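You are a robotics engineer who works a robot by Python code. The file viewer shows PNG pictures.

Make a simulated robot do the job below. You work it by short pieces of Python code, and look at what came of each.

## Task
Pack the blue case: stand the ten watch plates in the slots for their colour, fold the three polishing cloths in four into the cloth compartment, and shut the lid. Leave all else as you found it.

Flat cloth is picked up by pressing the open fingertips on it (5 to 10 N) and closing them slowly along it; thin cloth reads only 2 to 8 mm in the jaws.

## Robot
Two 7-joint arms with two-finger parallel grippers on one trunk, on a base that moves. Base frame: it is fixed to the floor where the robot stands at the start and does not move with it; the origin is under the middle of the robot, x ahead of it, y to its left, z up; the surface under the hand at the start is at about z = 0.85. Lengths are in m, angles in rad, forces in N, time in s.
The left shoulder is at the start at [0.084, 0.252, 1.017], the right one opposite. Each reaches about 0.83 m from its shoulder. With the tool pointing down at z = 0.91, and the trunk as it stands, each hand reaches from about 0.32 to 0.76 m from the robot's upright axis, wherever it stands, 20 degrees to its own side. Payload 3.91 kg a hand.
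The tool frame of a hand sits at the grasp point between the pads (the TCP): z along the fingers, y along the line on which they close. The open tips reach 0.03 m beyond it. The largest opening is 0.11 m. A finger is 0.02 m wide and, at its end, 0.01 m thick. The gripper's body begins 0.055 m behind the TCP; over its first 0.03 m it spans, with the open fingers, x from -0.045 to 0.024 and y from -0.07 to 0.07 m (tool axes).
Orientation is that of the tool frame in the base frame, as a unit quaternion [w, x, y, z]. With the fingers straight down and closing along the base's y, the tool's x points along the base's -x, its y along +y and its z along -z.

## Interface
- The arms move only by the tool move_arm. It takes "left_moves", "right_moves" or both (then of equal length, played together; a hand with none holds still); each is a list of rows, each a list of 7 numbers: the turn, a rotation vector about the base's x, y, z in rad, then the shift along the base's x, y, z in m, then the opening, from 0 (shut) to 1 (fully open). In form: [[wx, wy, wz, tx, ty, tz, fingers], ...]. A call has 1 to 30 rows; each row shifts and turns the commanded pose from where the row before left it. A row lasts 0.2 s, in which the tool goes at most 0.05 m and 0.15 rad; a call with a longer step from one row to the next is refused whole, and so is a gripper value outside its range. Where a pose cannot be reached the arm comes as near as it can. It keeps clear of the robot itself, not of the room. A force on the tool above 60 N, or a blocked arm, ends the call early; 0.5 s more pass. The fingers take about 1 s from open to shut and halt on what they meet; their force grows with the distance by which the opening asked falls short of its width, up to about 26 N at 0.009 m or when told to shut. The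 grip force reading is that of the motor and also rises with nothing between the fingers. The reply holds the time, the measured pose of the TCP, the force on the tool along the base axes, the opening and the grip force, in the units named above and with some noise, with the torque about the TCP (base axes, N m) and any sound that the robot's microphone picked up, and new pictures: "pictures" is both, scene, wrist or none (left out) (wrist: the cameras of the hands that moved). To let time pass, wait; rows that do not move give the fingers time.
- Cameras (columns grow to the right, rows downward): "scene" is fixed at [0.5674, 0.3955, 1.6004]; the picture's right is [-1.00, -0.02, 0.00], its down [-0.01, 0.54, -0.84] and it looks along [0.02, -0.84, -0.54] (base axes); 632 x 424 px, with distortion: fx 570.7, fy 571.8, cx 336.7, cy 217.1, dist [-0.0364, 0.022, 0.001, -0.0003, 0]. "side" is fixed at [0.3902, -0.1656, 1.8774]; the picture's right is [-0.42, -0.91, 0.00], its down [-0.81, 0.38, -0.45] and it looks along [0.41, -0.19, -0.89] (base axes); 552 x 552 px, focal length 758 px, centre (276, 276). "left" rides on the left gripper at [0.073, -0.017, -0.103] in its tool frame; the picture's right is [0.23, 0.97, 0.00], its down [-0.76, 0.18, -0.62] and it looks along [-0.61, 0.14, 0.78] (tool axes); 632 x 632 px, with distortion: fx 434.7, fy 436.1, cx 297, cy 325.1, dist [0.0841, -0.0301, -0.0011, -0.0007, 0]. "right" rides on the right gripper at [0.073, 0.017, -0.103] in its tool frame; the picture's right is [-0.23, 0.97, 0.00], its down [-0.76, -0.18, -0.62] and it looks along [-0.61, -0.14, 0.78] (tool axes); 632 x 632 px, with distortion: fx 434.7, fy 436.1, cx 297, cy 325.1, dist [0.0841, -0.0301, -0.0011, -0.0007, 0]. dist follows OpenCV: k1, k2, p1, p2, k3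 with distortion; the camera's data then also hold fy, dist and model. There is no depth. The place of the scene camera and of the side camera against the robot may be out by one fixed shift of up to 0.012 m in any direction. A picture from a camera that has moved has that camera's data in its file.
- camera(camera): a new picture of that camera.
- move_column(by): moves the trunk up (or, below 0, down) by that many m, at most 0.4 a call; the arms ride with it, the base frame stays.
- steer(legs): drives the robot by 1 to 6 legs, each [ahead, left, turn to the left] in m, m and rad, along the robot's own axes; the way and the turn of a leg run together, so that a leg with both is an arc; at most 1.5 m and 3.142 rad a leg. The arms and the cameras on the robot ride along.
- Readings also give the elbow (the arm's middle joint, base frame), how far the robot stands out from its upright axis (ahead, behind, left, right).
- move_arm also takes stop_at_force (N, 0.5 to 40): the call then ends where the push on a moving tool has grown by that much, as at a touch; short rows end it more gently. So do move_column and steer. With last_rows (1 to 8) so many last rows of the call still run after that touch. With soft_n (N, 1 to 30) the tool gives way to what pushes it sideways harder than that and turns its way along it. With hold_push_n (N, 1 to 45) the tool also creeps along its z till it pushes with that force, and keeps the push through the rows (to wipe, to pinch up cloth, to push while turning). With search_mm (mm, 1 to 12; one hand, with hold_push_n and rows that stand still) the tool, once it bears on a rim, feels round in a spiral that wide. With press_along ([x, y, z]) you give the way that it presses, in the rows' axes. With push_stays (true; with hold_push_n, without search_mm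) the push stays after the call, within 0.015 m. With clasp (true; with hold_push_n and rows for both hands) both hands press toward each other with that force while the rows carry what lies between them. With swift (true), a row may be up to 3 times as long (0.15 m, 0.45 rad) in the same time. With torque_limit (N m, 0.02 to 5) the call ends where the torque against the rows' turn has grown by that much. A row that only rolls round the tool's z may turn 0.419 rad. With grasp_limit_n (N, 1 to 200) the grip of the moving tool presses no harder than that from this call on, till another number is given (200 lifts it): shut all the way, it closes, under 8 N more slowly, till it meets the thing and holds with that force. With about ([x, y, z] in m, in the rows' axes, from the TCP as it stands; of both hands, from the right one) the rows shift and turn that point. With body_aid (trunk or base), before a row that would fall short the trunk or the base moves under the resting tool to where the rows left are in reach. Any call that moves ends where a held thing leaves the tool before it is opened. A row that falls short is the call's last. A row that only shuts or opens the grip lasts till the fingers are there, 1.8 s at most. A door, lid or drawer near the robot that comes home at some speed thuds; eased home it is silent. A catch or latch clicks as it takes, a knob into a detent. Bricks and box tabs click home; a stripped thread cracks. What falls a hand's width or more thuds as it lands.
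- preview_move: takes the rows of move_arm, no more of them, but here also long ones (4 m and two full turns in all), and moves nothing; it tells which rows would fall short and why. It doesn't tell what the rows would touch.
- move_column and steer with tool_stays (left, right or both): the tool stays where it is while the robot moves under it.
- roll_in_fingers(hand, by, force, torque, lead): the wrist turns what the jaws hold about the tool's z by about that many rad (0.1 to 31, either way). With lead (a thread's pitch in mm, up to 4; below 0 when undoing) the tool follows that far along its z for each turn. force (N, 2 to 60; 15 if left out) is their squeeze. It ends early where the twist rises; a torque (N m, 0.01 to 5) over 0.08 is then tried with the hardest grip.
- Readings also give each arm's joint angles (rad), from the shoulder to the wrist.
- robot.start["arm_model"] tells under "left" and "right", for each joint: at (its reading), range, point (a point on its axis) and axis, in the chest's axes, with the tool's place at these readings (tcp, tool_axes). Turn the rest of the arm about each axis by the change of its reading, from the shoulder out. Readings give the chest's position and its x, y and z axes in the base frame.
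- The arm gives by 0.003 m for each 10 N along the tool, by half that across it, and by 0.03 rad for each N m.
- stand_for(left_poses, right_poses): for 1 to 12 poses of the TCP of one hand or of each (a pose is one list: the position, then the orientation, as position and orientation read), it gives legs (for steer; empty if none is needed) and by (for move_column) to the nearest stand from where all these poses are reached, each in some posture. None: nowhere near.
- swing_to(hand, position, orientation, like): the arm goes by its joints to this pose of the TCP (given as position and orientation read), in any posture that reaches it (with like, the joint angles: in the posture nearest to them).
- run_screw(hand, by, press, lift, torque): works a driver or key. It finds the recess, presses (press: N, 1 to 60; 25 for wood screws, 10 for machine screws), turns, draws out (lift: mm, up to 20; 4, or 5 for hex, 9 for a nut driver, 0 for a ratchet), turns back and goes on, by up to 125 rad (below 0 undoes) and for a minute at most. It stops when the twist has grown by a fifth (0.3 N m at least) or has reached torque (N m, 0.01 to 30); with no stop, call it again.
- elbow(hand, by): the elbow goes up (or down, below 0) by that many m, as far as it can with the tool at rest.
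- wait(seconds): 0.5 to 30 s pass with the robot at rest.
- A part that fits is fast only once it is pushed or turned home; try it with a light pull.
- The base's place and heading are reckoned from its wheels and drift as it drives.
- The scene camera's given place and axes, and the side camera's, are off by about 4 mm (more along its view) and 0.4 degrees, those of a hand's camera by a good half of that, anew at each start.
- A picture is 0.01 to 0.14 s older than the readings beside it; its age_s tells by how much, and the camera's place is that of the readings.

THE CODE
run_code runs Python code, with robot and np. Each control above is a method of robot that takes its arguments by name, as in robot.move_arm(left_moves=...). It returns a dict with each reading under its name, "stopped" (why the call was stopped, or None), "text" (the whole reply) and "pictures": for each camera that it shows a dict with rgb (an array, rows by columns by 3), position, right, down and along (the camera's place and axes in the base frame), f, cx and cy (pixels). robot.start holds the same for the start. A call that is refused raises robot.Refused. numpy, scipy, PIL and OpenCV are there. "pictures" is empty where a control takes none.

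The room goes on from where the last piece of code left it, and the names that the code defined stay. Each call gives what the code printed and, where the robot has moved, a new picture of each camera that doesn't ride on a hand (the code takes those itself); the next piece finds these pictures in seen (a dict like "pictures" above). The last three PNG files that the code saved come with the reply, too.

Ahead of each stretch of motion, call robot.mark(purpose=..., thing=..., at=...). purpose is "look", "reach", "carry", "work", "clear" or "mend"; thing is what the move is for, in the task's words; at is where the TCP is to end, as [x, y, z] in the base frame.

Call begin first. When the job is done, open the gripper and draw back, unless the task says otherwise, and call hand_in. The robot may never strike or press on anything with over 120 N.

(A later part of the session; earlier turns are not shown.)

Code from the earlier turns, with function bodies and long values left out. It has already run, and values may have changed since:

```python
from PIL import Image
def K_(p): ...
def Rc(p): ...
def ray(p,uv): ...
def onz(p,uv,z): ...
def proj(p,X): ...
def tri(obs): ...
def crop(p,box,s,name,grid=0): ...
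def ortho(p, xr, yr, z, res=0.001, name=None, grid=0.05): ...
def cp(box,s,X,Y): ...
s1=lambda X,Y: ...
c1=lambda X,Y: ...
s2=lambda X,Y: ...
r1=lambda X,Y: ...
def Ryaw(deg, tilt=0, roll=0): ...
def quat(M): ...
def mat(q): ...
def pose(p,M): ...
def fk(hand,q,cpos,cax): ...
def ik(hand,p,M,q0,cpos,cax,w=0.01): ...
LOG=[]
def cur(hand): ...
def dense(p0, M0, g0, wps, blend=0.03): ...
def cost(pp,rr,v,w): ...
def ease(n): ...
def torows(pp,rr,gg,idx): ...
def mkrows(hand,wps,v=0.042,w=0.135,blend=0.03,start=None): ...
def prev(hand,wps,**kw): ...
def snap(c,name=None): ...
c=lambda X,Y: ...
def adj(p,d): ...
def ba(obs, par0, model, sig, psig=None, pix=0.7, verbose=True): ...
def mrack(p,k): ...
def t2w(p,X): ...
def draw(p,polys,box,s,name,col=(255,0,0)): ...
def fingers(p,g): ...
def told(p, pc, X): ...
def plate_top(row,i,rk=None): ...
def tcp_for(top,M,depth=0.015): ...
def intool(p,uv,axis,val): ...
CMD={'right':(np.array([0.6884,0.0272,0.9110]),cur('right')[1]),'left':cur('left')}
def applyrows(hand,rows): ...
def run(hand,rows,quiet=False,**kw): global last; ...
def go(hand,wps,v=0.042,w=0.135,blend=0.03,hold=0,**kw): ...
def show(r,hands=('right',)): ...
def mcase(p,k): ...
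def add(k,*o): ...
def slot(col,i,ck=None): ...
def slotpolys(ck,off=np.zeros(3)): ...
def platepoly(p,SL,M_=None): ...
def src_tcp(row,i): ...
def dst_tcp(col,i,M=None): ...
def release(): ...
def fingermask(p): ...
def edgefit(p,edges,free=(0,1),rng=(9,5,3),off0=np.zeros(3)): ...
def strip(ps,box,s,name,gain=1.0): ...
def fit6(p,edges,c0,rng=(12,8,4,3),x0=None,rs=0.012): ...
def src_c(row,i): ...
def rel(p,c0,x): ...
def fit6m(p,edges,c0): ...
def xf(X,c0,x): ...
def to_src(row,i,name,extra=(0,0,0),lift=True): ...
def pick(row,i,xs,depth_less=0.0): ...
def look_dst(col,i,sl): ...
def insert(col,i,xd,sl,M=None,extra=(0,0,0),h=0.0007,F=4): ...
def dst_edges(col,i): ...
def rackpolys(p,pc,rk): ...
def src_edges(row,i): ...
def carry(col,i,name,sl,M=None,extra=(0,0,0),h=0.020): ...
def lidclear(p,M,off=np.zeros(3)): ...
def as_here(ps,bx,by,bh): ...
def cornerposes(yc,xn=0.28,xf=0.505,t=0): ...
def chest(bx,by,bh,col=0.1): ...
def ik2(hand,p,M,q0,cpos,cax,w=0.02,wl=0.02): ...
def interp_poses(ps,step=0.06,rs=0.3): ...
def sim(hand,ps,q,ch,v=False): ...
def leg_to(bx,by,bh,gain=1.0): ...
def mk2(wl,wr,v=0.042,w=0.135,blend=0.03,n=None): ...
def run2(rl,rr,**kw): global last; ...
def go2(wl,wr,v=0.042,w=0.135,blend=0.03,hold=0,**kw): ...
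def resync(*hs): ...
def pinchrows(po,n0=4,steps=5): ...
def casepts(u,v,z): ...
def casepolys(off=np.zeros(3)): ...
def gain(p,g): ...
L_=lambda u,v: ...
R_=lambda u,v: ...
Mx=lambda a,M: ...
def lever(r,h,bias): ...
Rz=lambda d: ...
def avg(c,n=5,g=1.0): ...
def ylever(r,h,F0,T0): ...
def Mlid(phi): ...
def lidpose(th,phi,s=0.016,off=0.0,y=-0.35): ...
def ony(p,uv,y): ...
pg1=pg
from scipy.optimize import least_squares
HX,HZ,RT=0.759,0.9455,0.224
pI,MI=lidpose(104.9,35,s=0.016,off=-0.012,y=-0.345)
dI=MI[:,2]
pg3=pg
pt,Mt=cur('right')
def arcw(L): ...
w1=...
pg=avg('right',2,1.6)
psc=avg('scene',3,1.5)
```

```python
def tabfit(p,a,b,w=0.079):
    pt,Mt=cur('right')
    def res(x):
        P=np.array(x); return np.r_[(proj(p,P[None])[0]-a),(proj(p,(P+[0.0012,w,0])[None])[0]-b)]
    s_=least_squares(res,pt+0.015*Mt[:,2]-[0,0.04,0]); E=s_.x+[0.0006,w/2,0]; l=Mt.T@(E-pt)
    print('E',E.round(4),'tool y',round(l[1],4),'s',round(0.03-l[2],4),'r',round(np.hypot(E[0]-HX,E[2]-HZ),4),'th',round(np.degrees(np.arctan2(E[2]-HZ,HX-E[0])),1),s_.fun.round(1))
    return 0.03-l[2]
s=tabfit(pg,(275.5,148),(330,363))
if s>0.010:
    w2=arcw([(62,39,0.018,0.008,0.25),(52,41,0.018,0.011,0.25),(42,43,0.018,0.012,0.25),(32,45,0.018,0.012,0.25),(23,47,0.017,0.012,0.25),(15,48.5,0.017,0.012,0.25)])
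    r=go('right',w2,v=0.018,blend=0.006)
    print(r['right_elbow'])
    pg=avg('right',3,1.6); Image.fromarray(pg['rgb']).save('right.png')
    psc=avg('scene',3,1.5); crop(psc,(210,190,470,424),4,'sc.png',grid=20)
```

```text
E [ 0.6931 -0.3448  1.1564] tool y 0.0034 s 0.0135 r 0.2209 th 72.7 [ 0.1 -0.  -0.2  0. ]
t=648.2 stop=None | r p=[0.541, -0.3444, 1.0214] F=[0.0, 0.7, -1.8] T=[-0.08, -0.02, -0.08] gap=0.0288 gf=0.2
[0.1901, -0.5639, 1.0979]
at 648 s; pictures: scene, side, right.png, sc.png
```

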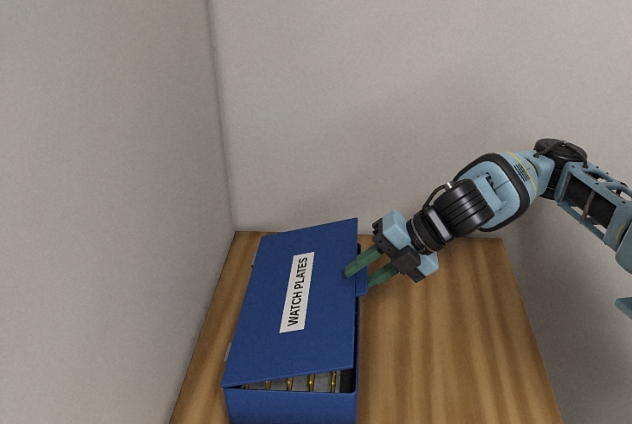

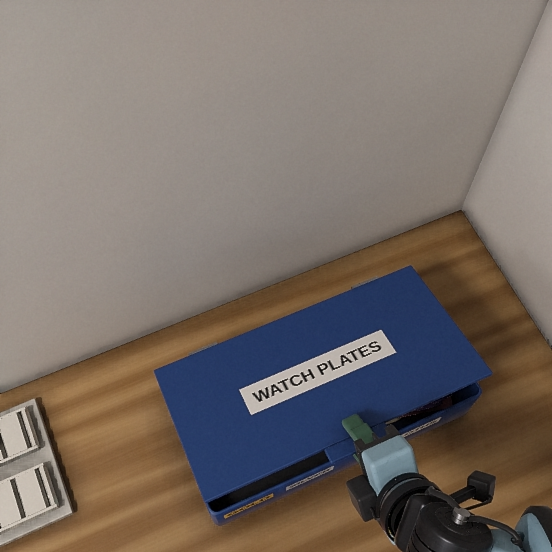

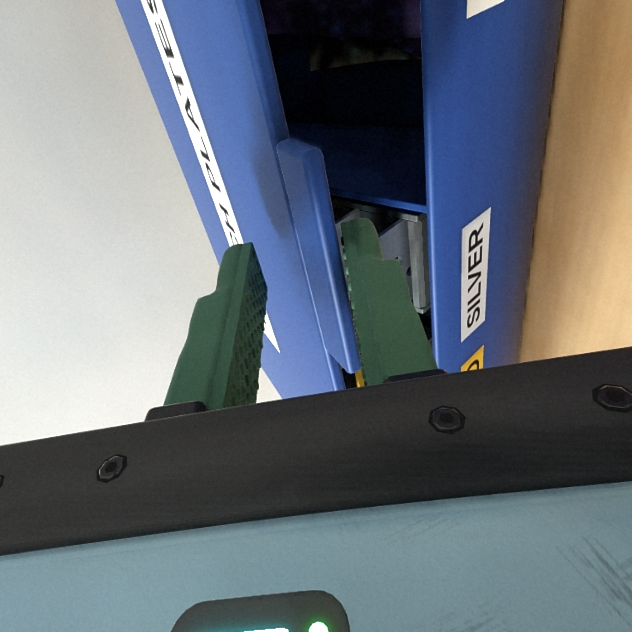

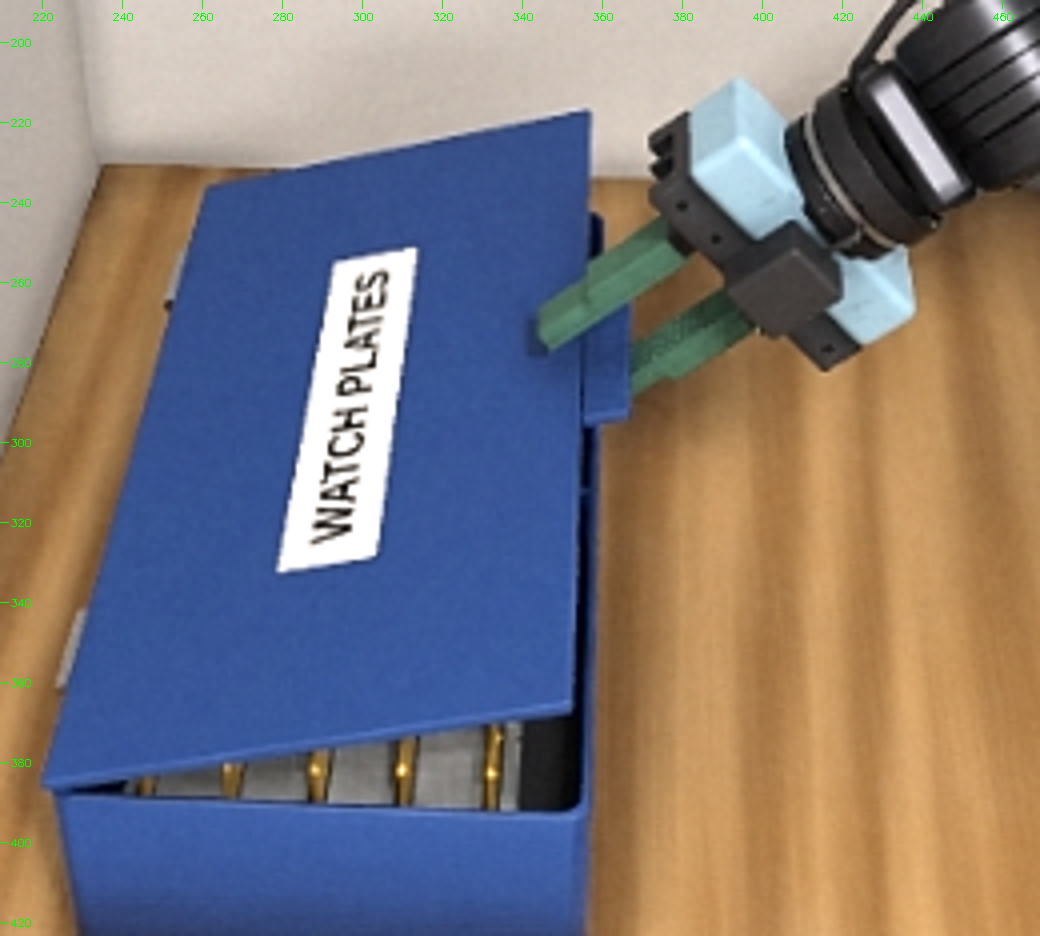

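```python
s=tabfit(pg,(322,152),(357,372))
w3=arcw([(8,49.5,0.016,0.012,0.25),(3,50,0.016,0.012,0.25),(0,50,0.016,0.012,0.25)])
r=go('right',w3,v=0.007,blend=0.004,stop_at_force=4)
print([l for l in r['text'].split('\n') if 'sound' in l.lower() or 'heard' in l.lower() or 'stop' in l.lower()])
pg=avg('right',3,1.6); Image.fromarray(pg['rgb']).save('right0.png')
if not r['stopped']:
    r=run('right',[[0,0,0,0,0,-0.002,0.25]]*7,stop_at_force=4)
    print(r['text'])
pg=avg('right',3,1.6); Image.fromarray(pg['rgb']).save('right.png')
psc=avg('scene',3,1.5); crop(psc,(210,190,470,424),4,'sc.png',grid=20)
```

```text
E [ 0.5406 -0.342   1.0025] tool y 0.0145 s 0.0179 r 0.2258 th 14.6 [-3.2  0.6  4.6 -0.9]
t=651.1 stop=None | r p=[0.5323, -0.3447, 0.9643] F=[0.5, 0.5, -0.3] T=[-0.06, 0.0, -0.05] gap=0.0285 gf=0.1
[]
t=652.6 stop=stopped in row 5 (right hand): the force on the tool changed by as much as was asked; the commanded pose now lies on the row's line, as far along as the tool got | r p=[0.532, -0.3443, 0.9604] F=[0.8, 0.7, 2.0] T=[-0.06, -0.15, -0.09] gap=0.0269 gf=1.2 stopped in row 5 (right hand): the force on the tool changed by as much as was asked; the commanded pose now lies on the row's line, as far along as the tool got
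time: 652.6
left_position: [0.2744, 0.2363, 0.9983]
left_orientation: [-0.003, 0.528, 0.849, 0.001]
left_contact_force: [-0.3, 0.8, 0.1]
left_wrist_torque: [-0.12, -0.04, 0.02]
left_finger_gap: 0.0346
left_grip_force: 0.1
left_joint angles: [2.229, 0.62, -1.492, 2.072, 1.761, -1.663, -0.045]
left_elbow: [0.1019, 0.4891, 1.1559]
right_position: [0.532, -0.3443, 0.9604]
right_orientation: [0.3, -0.631, 0.646, -0.307]
right_contact_force: [0.8, 0.7, 2.0]
right_wrist_torque: [-0.06, -0.15, -0.09]
right_finger_gap: 0.0269
right_grip_force: 1.2
right_joint angles: [2.234, 1.838, -1.813, 2.353, 0.681, -1.073, -0.401]
right_elbow: [0.1752, -0.567, 1.0939]
right joints allow a turn about the tool's z of: [3.665, -2.793]
trunk travel left (down, up): [-0.375, 0.14]
robot x, y, heading: [-0.0617, -0.0368, 0.399]
stands out: [0.47, 0.3, 0.48, 0.65]
chest position: [-0.0135, -0.0161, 1.1198]
chest axes: [[0.8062, 0.3393, -0.4847], [-0.3881, 0.9216, -0.0002], [0.4467, 0.1882, 0.8747]]
stopped in row 5 (right hand): the force on the tool changed by as much as was asked; the commanded pose now lies on the row's line, as far along as the tool got
at 653 s; pictures: scene, side, right0.png, right.png, sc.png
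```

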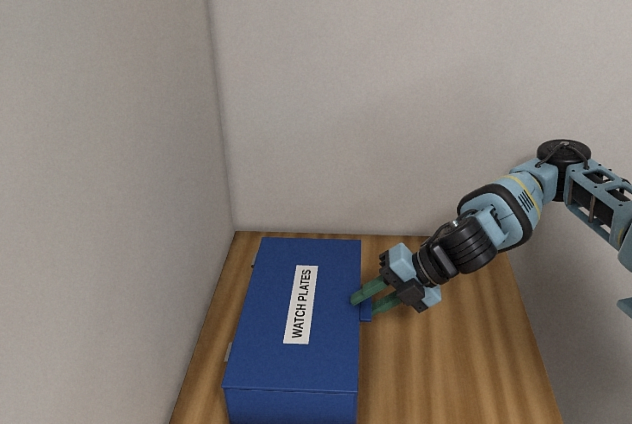

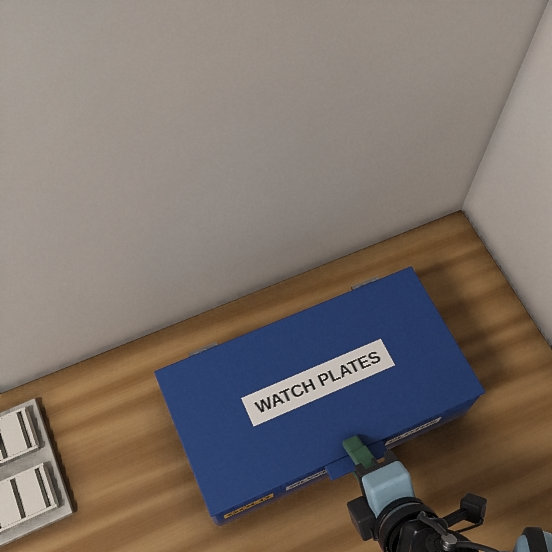

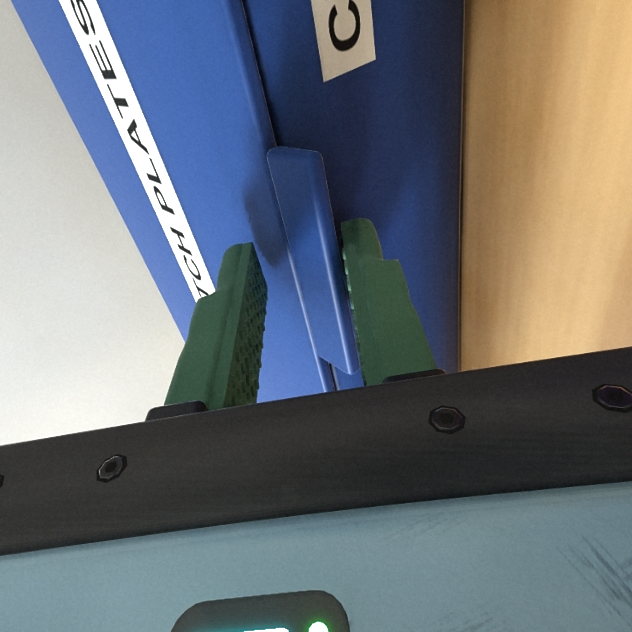

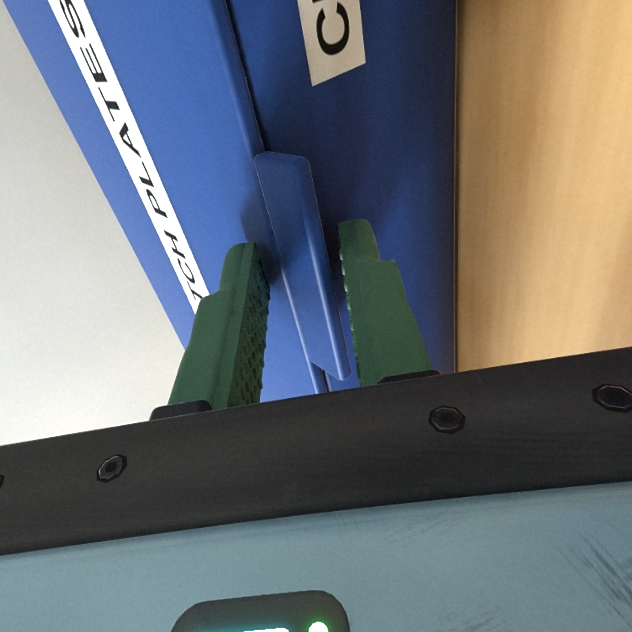

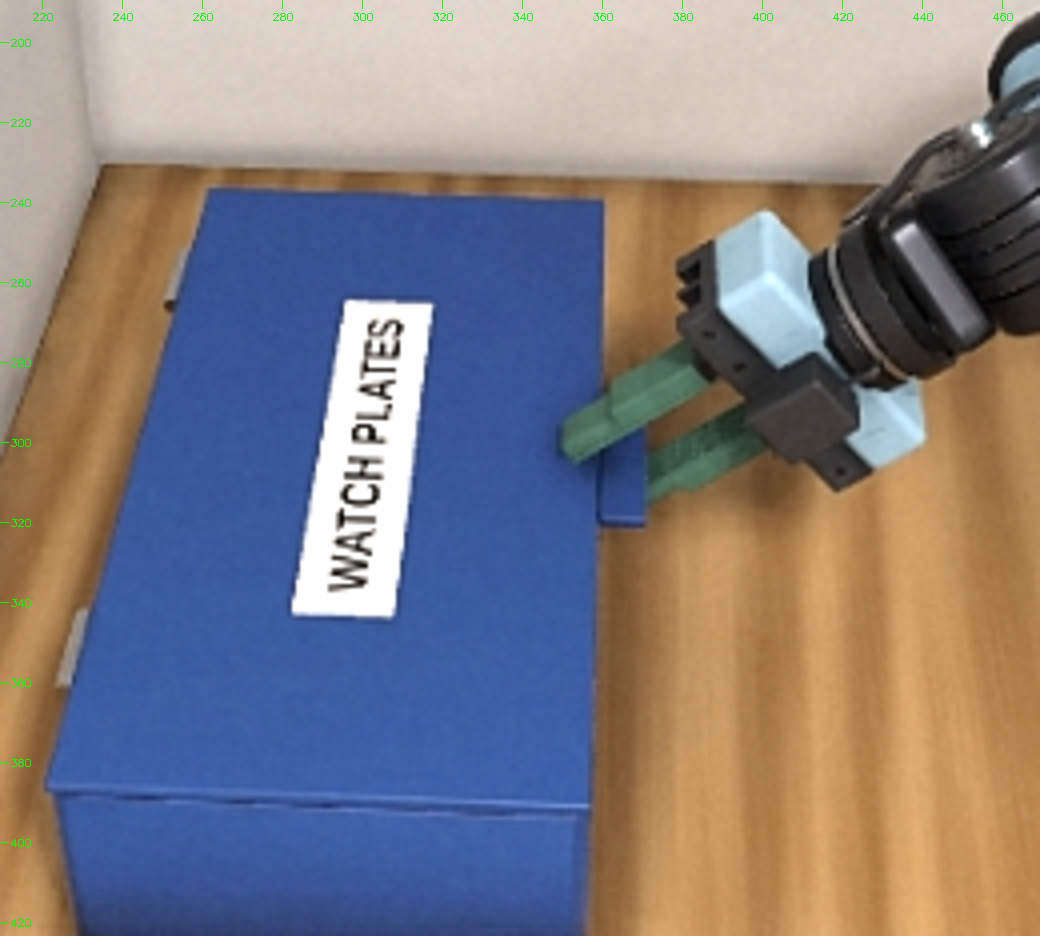

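```python
robot.mark(purpose='clear',thing='lid of the blue case',at=[0.46,-0.32,1.03])
p0=cur('right')[0]
wp=[(p0+[-0.012,0,0.003],Mlid(49),0.27),(p0+[-0.040,0,0.008],Mlid(40),0.35),((0.475,-0.335,0.995),Mlid(22),0.7),((0.46,-0.32,1.03),Mlid(8),1.0)]
rows=mkrows('right',wp,v=0.02,w=0.1,blend=0.008,start=CMD['right']); t=robot.preview_move(right_moves=rows)['text']; print(len(rows),t)
if t.startswith('every'):
    r=go('right',wp,v=0.02,w=0.1,blend=0.008,hold=2)
    print(r['right_elbow'],[l for l in r['text'].split('\n') if 'sound' in l.lower()])
pg=avg('right',3,1.4); Image.fromarray(pg['rgb']).save('right.png')
psc=avg('scene',4,1.5); crop(psc,(210,190,470,424),4,'sc.png',grid=20)
pl=avg('left',3,1.3); Image.fromarray(pl['rgb']).save('left.png')
```

```text
9 every row is in reach
t=655.5 stop=None | r p=[0.4601, -0.32, 1.0277] F=[0.2, 0.6, -0.4] T=[-0.07, 0.02, 0.0] gap=0.1101 gf=0.0
[0.244, -0.544, 1.118] []
at 656 s; pictures: scene, side, right.png, sc.png, left.png
```

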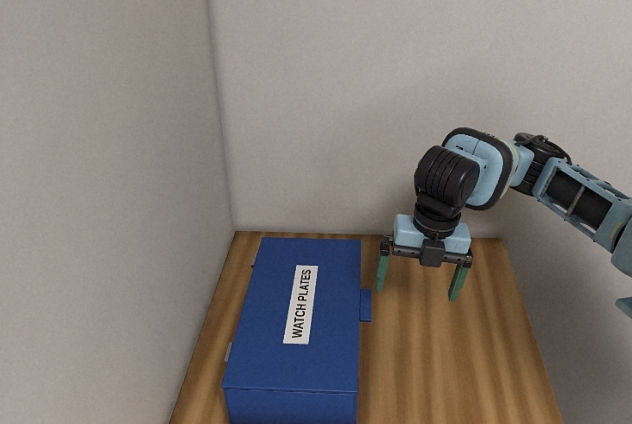

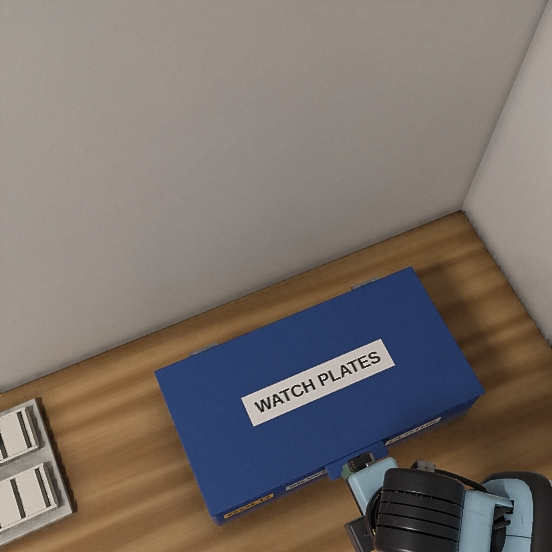

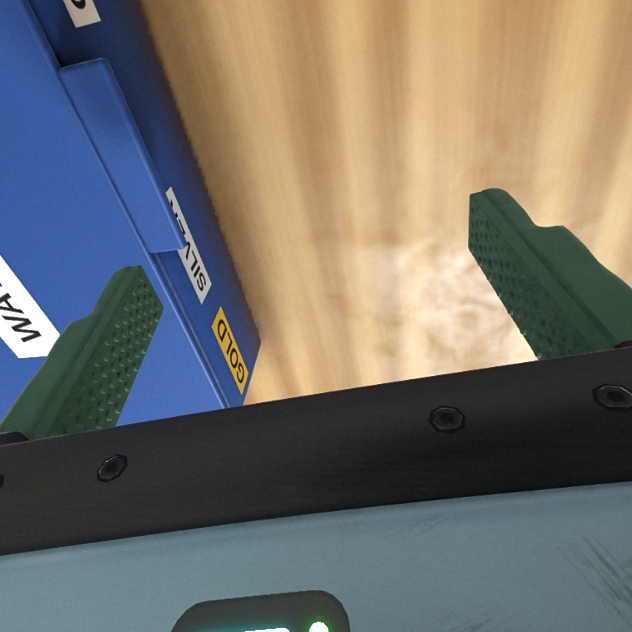

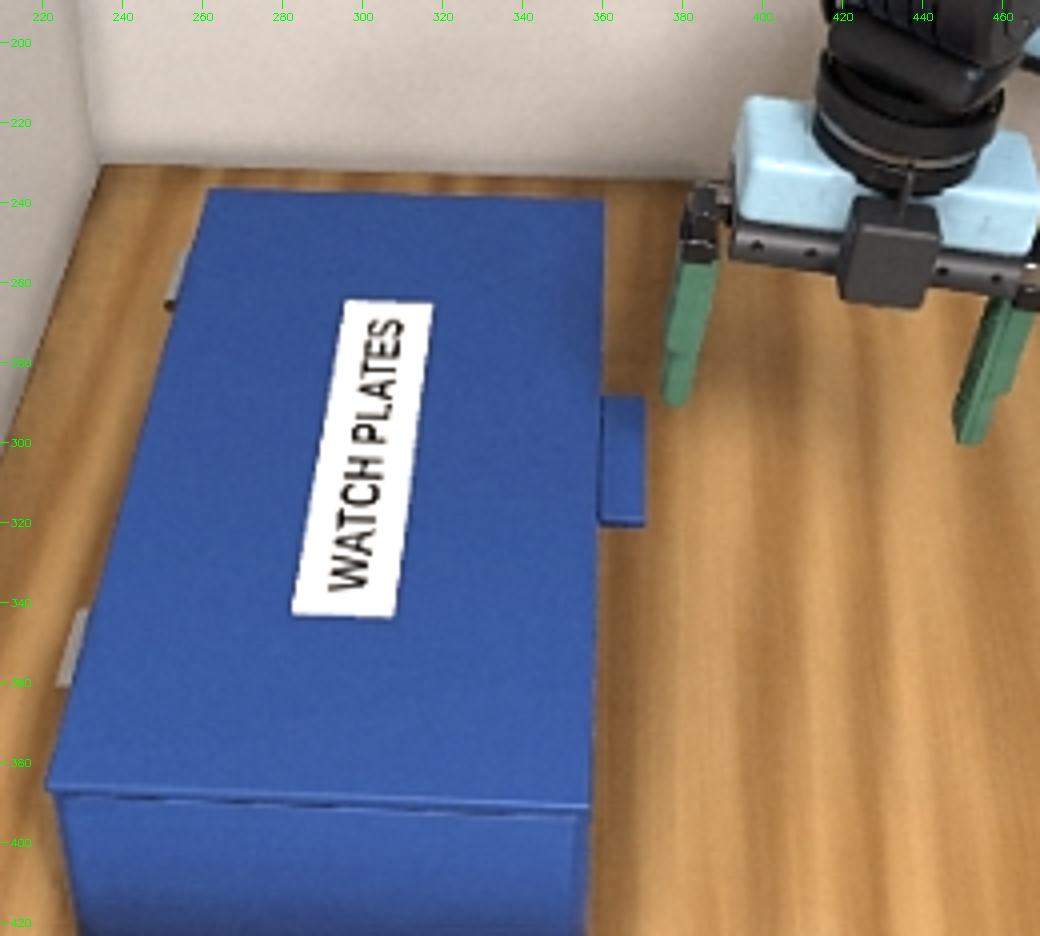

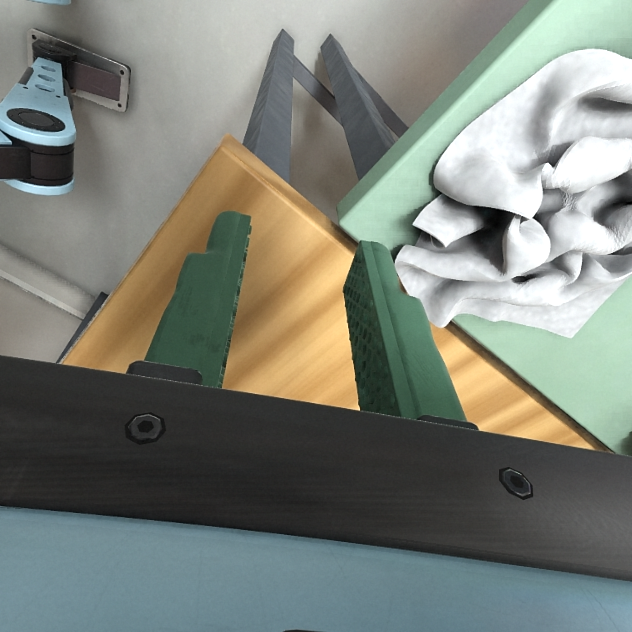

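```python
for q in LOG:
    for l in q['text'].split('\n'):
        if any(k in l.lower() for k in('sound','thud','click','heard','bump','crack')): print(round(q['time'],1),l)
print('max force',max((np.linalg.norm(q[h+'_contact_force']),round(q['time'])) for q in LOG for h in('left','right') if h+'_contact_force' in q))
s0=robot.start['pictures']; p1=snap('side')
if 'side' in s0: Image.fromarray(np.hstack([s0['side']['rgb'],p1['rgb']])).save('cmp.png')
```

```text
max force (np.float64(10.670988707706517), 210)
at 656 s; pictures: cmp.png
```

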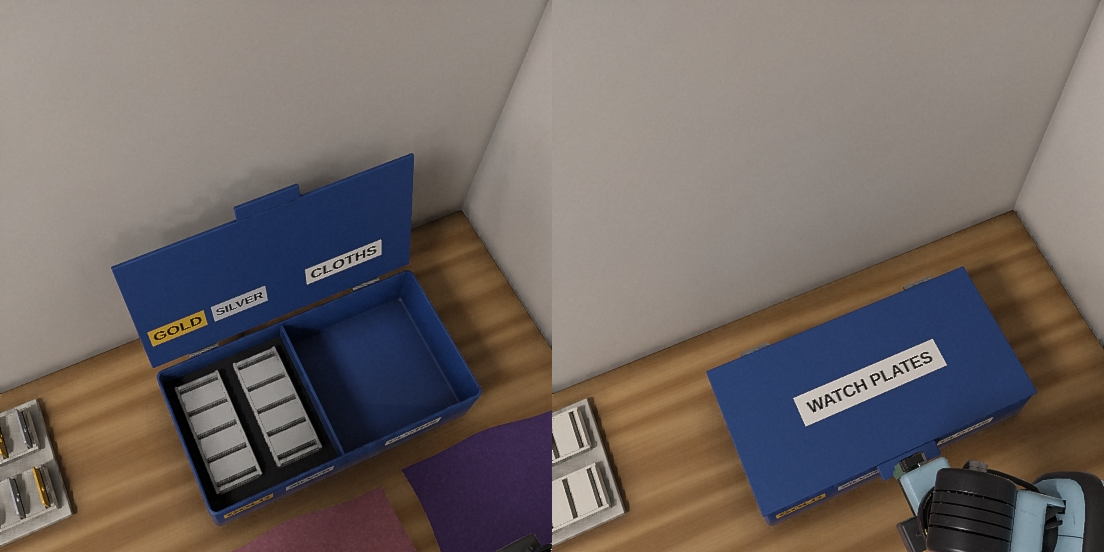

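Request:
hand_in()

```text
Handed in.
```

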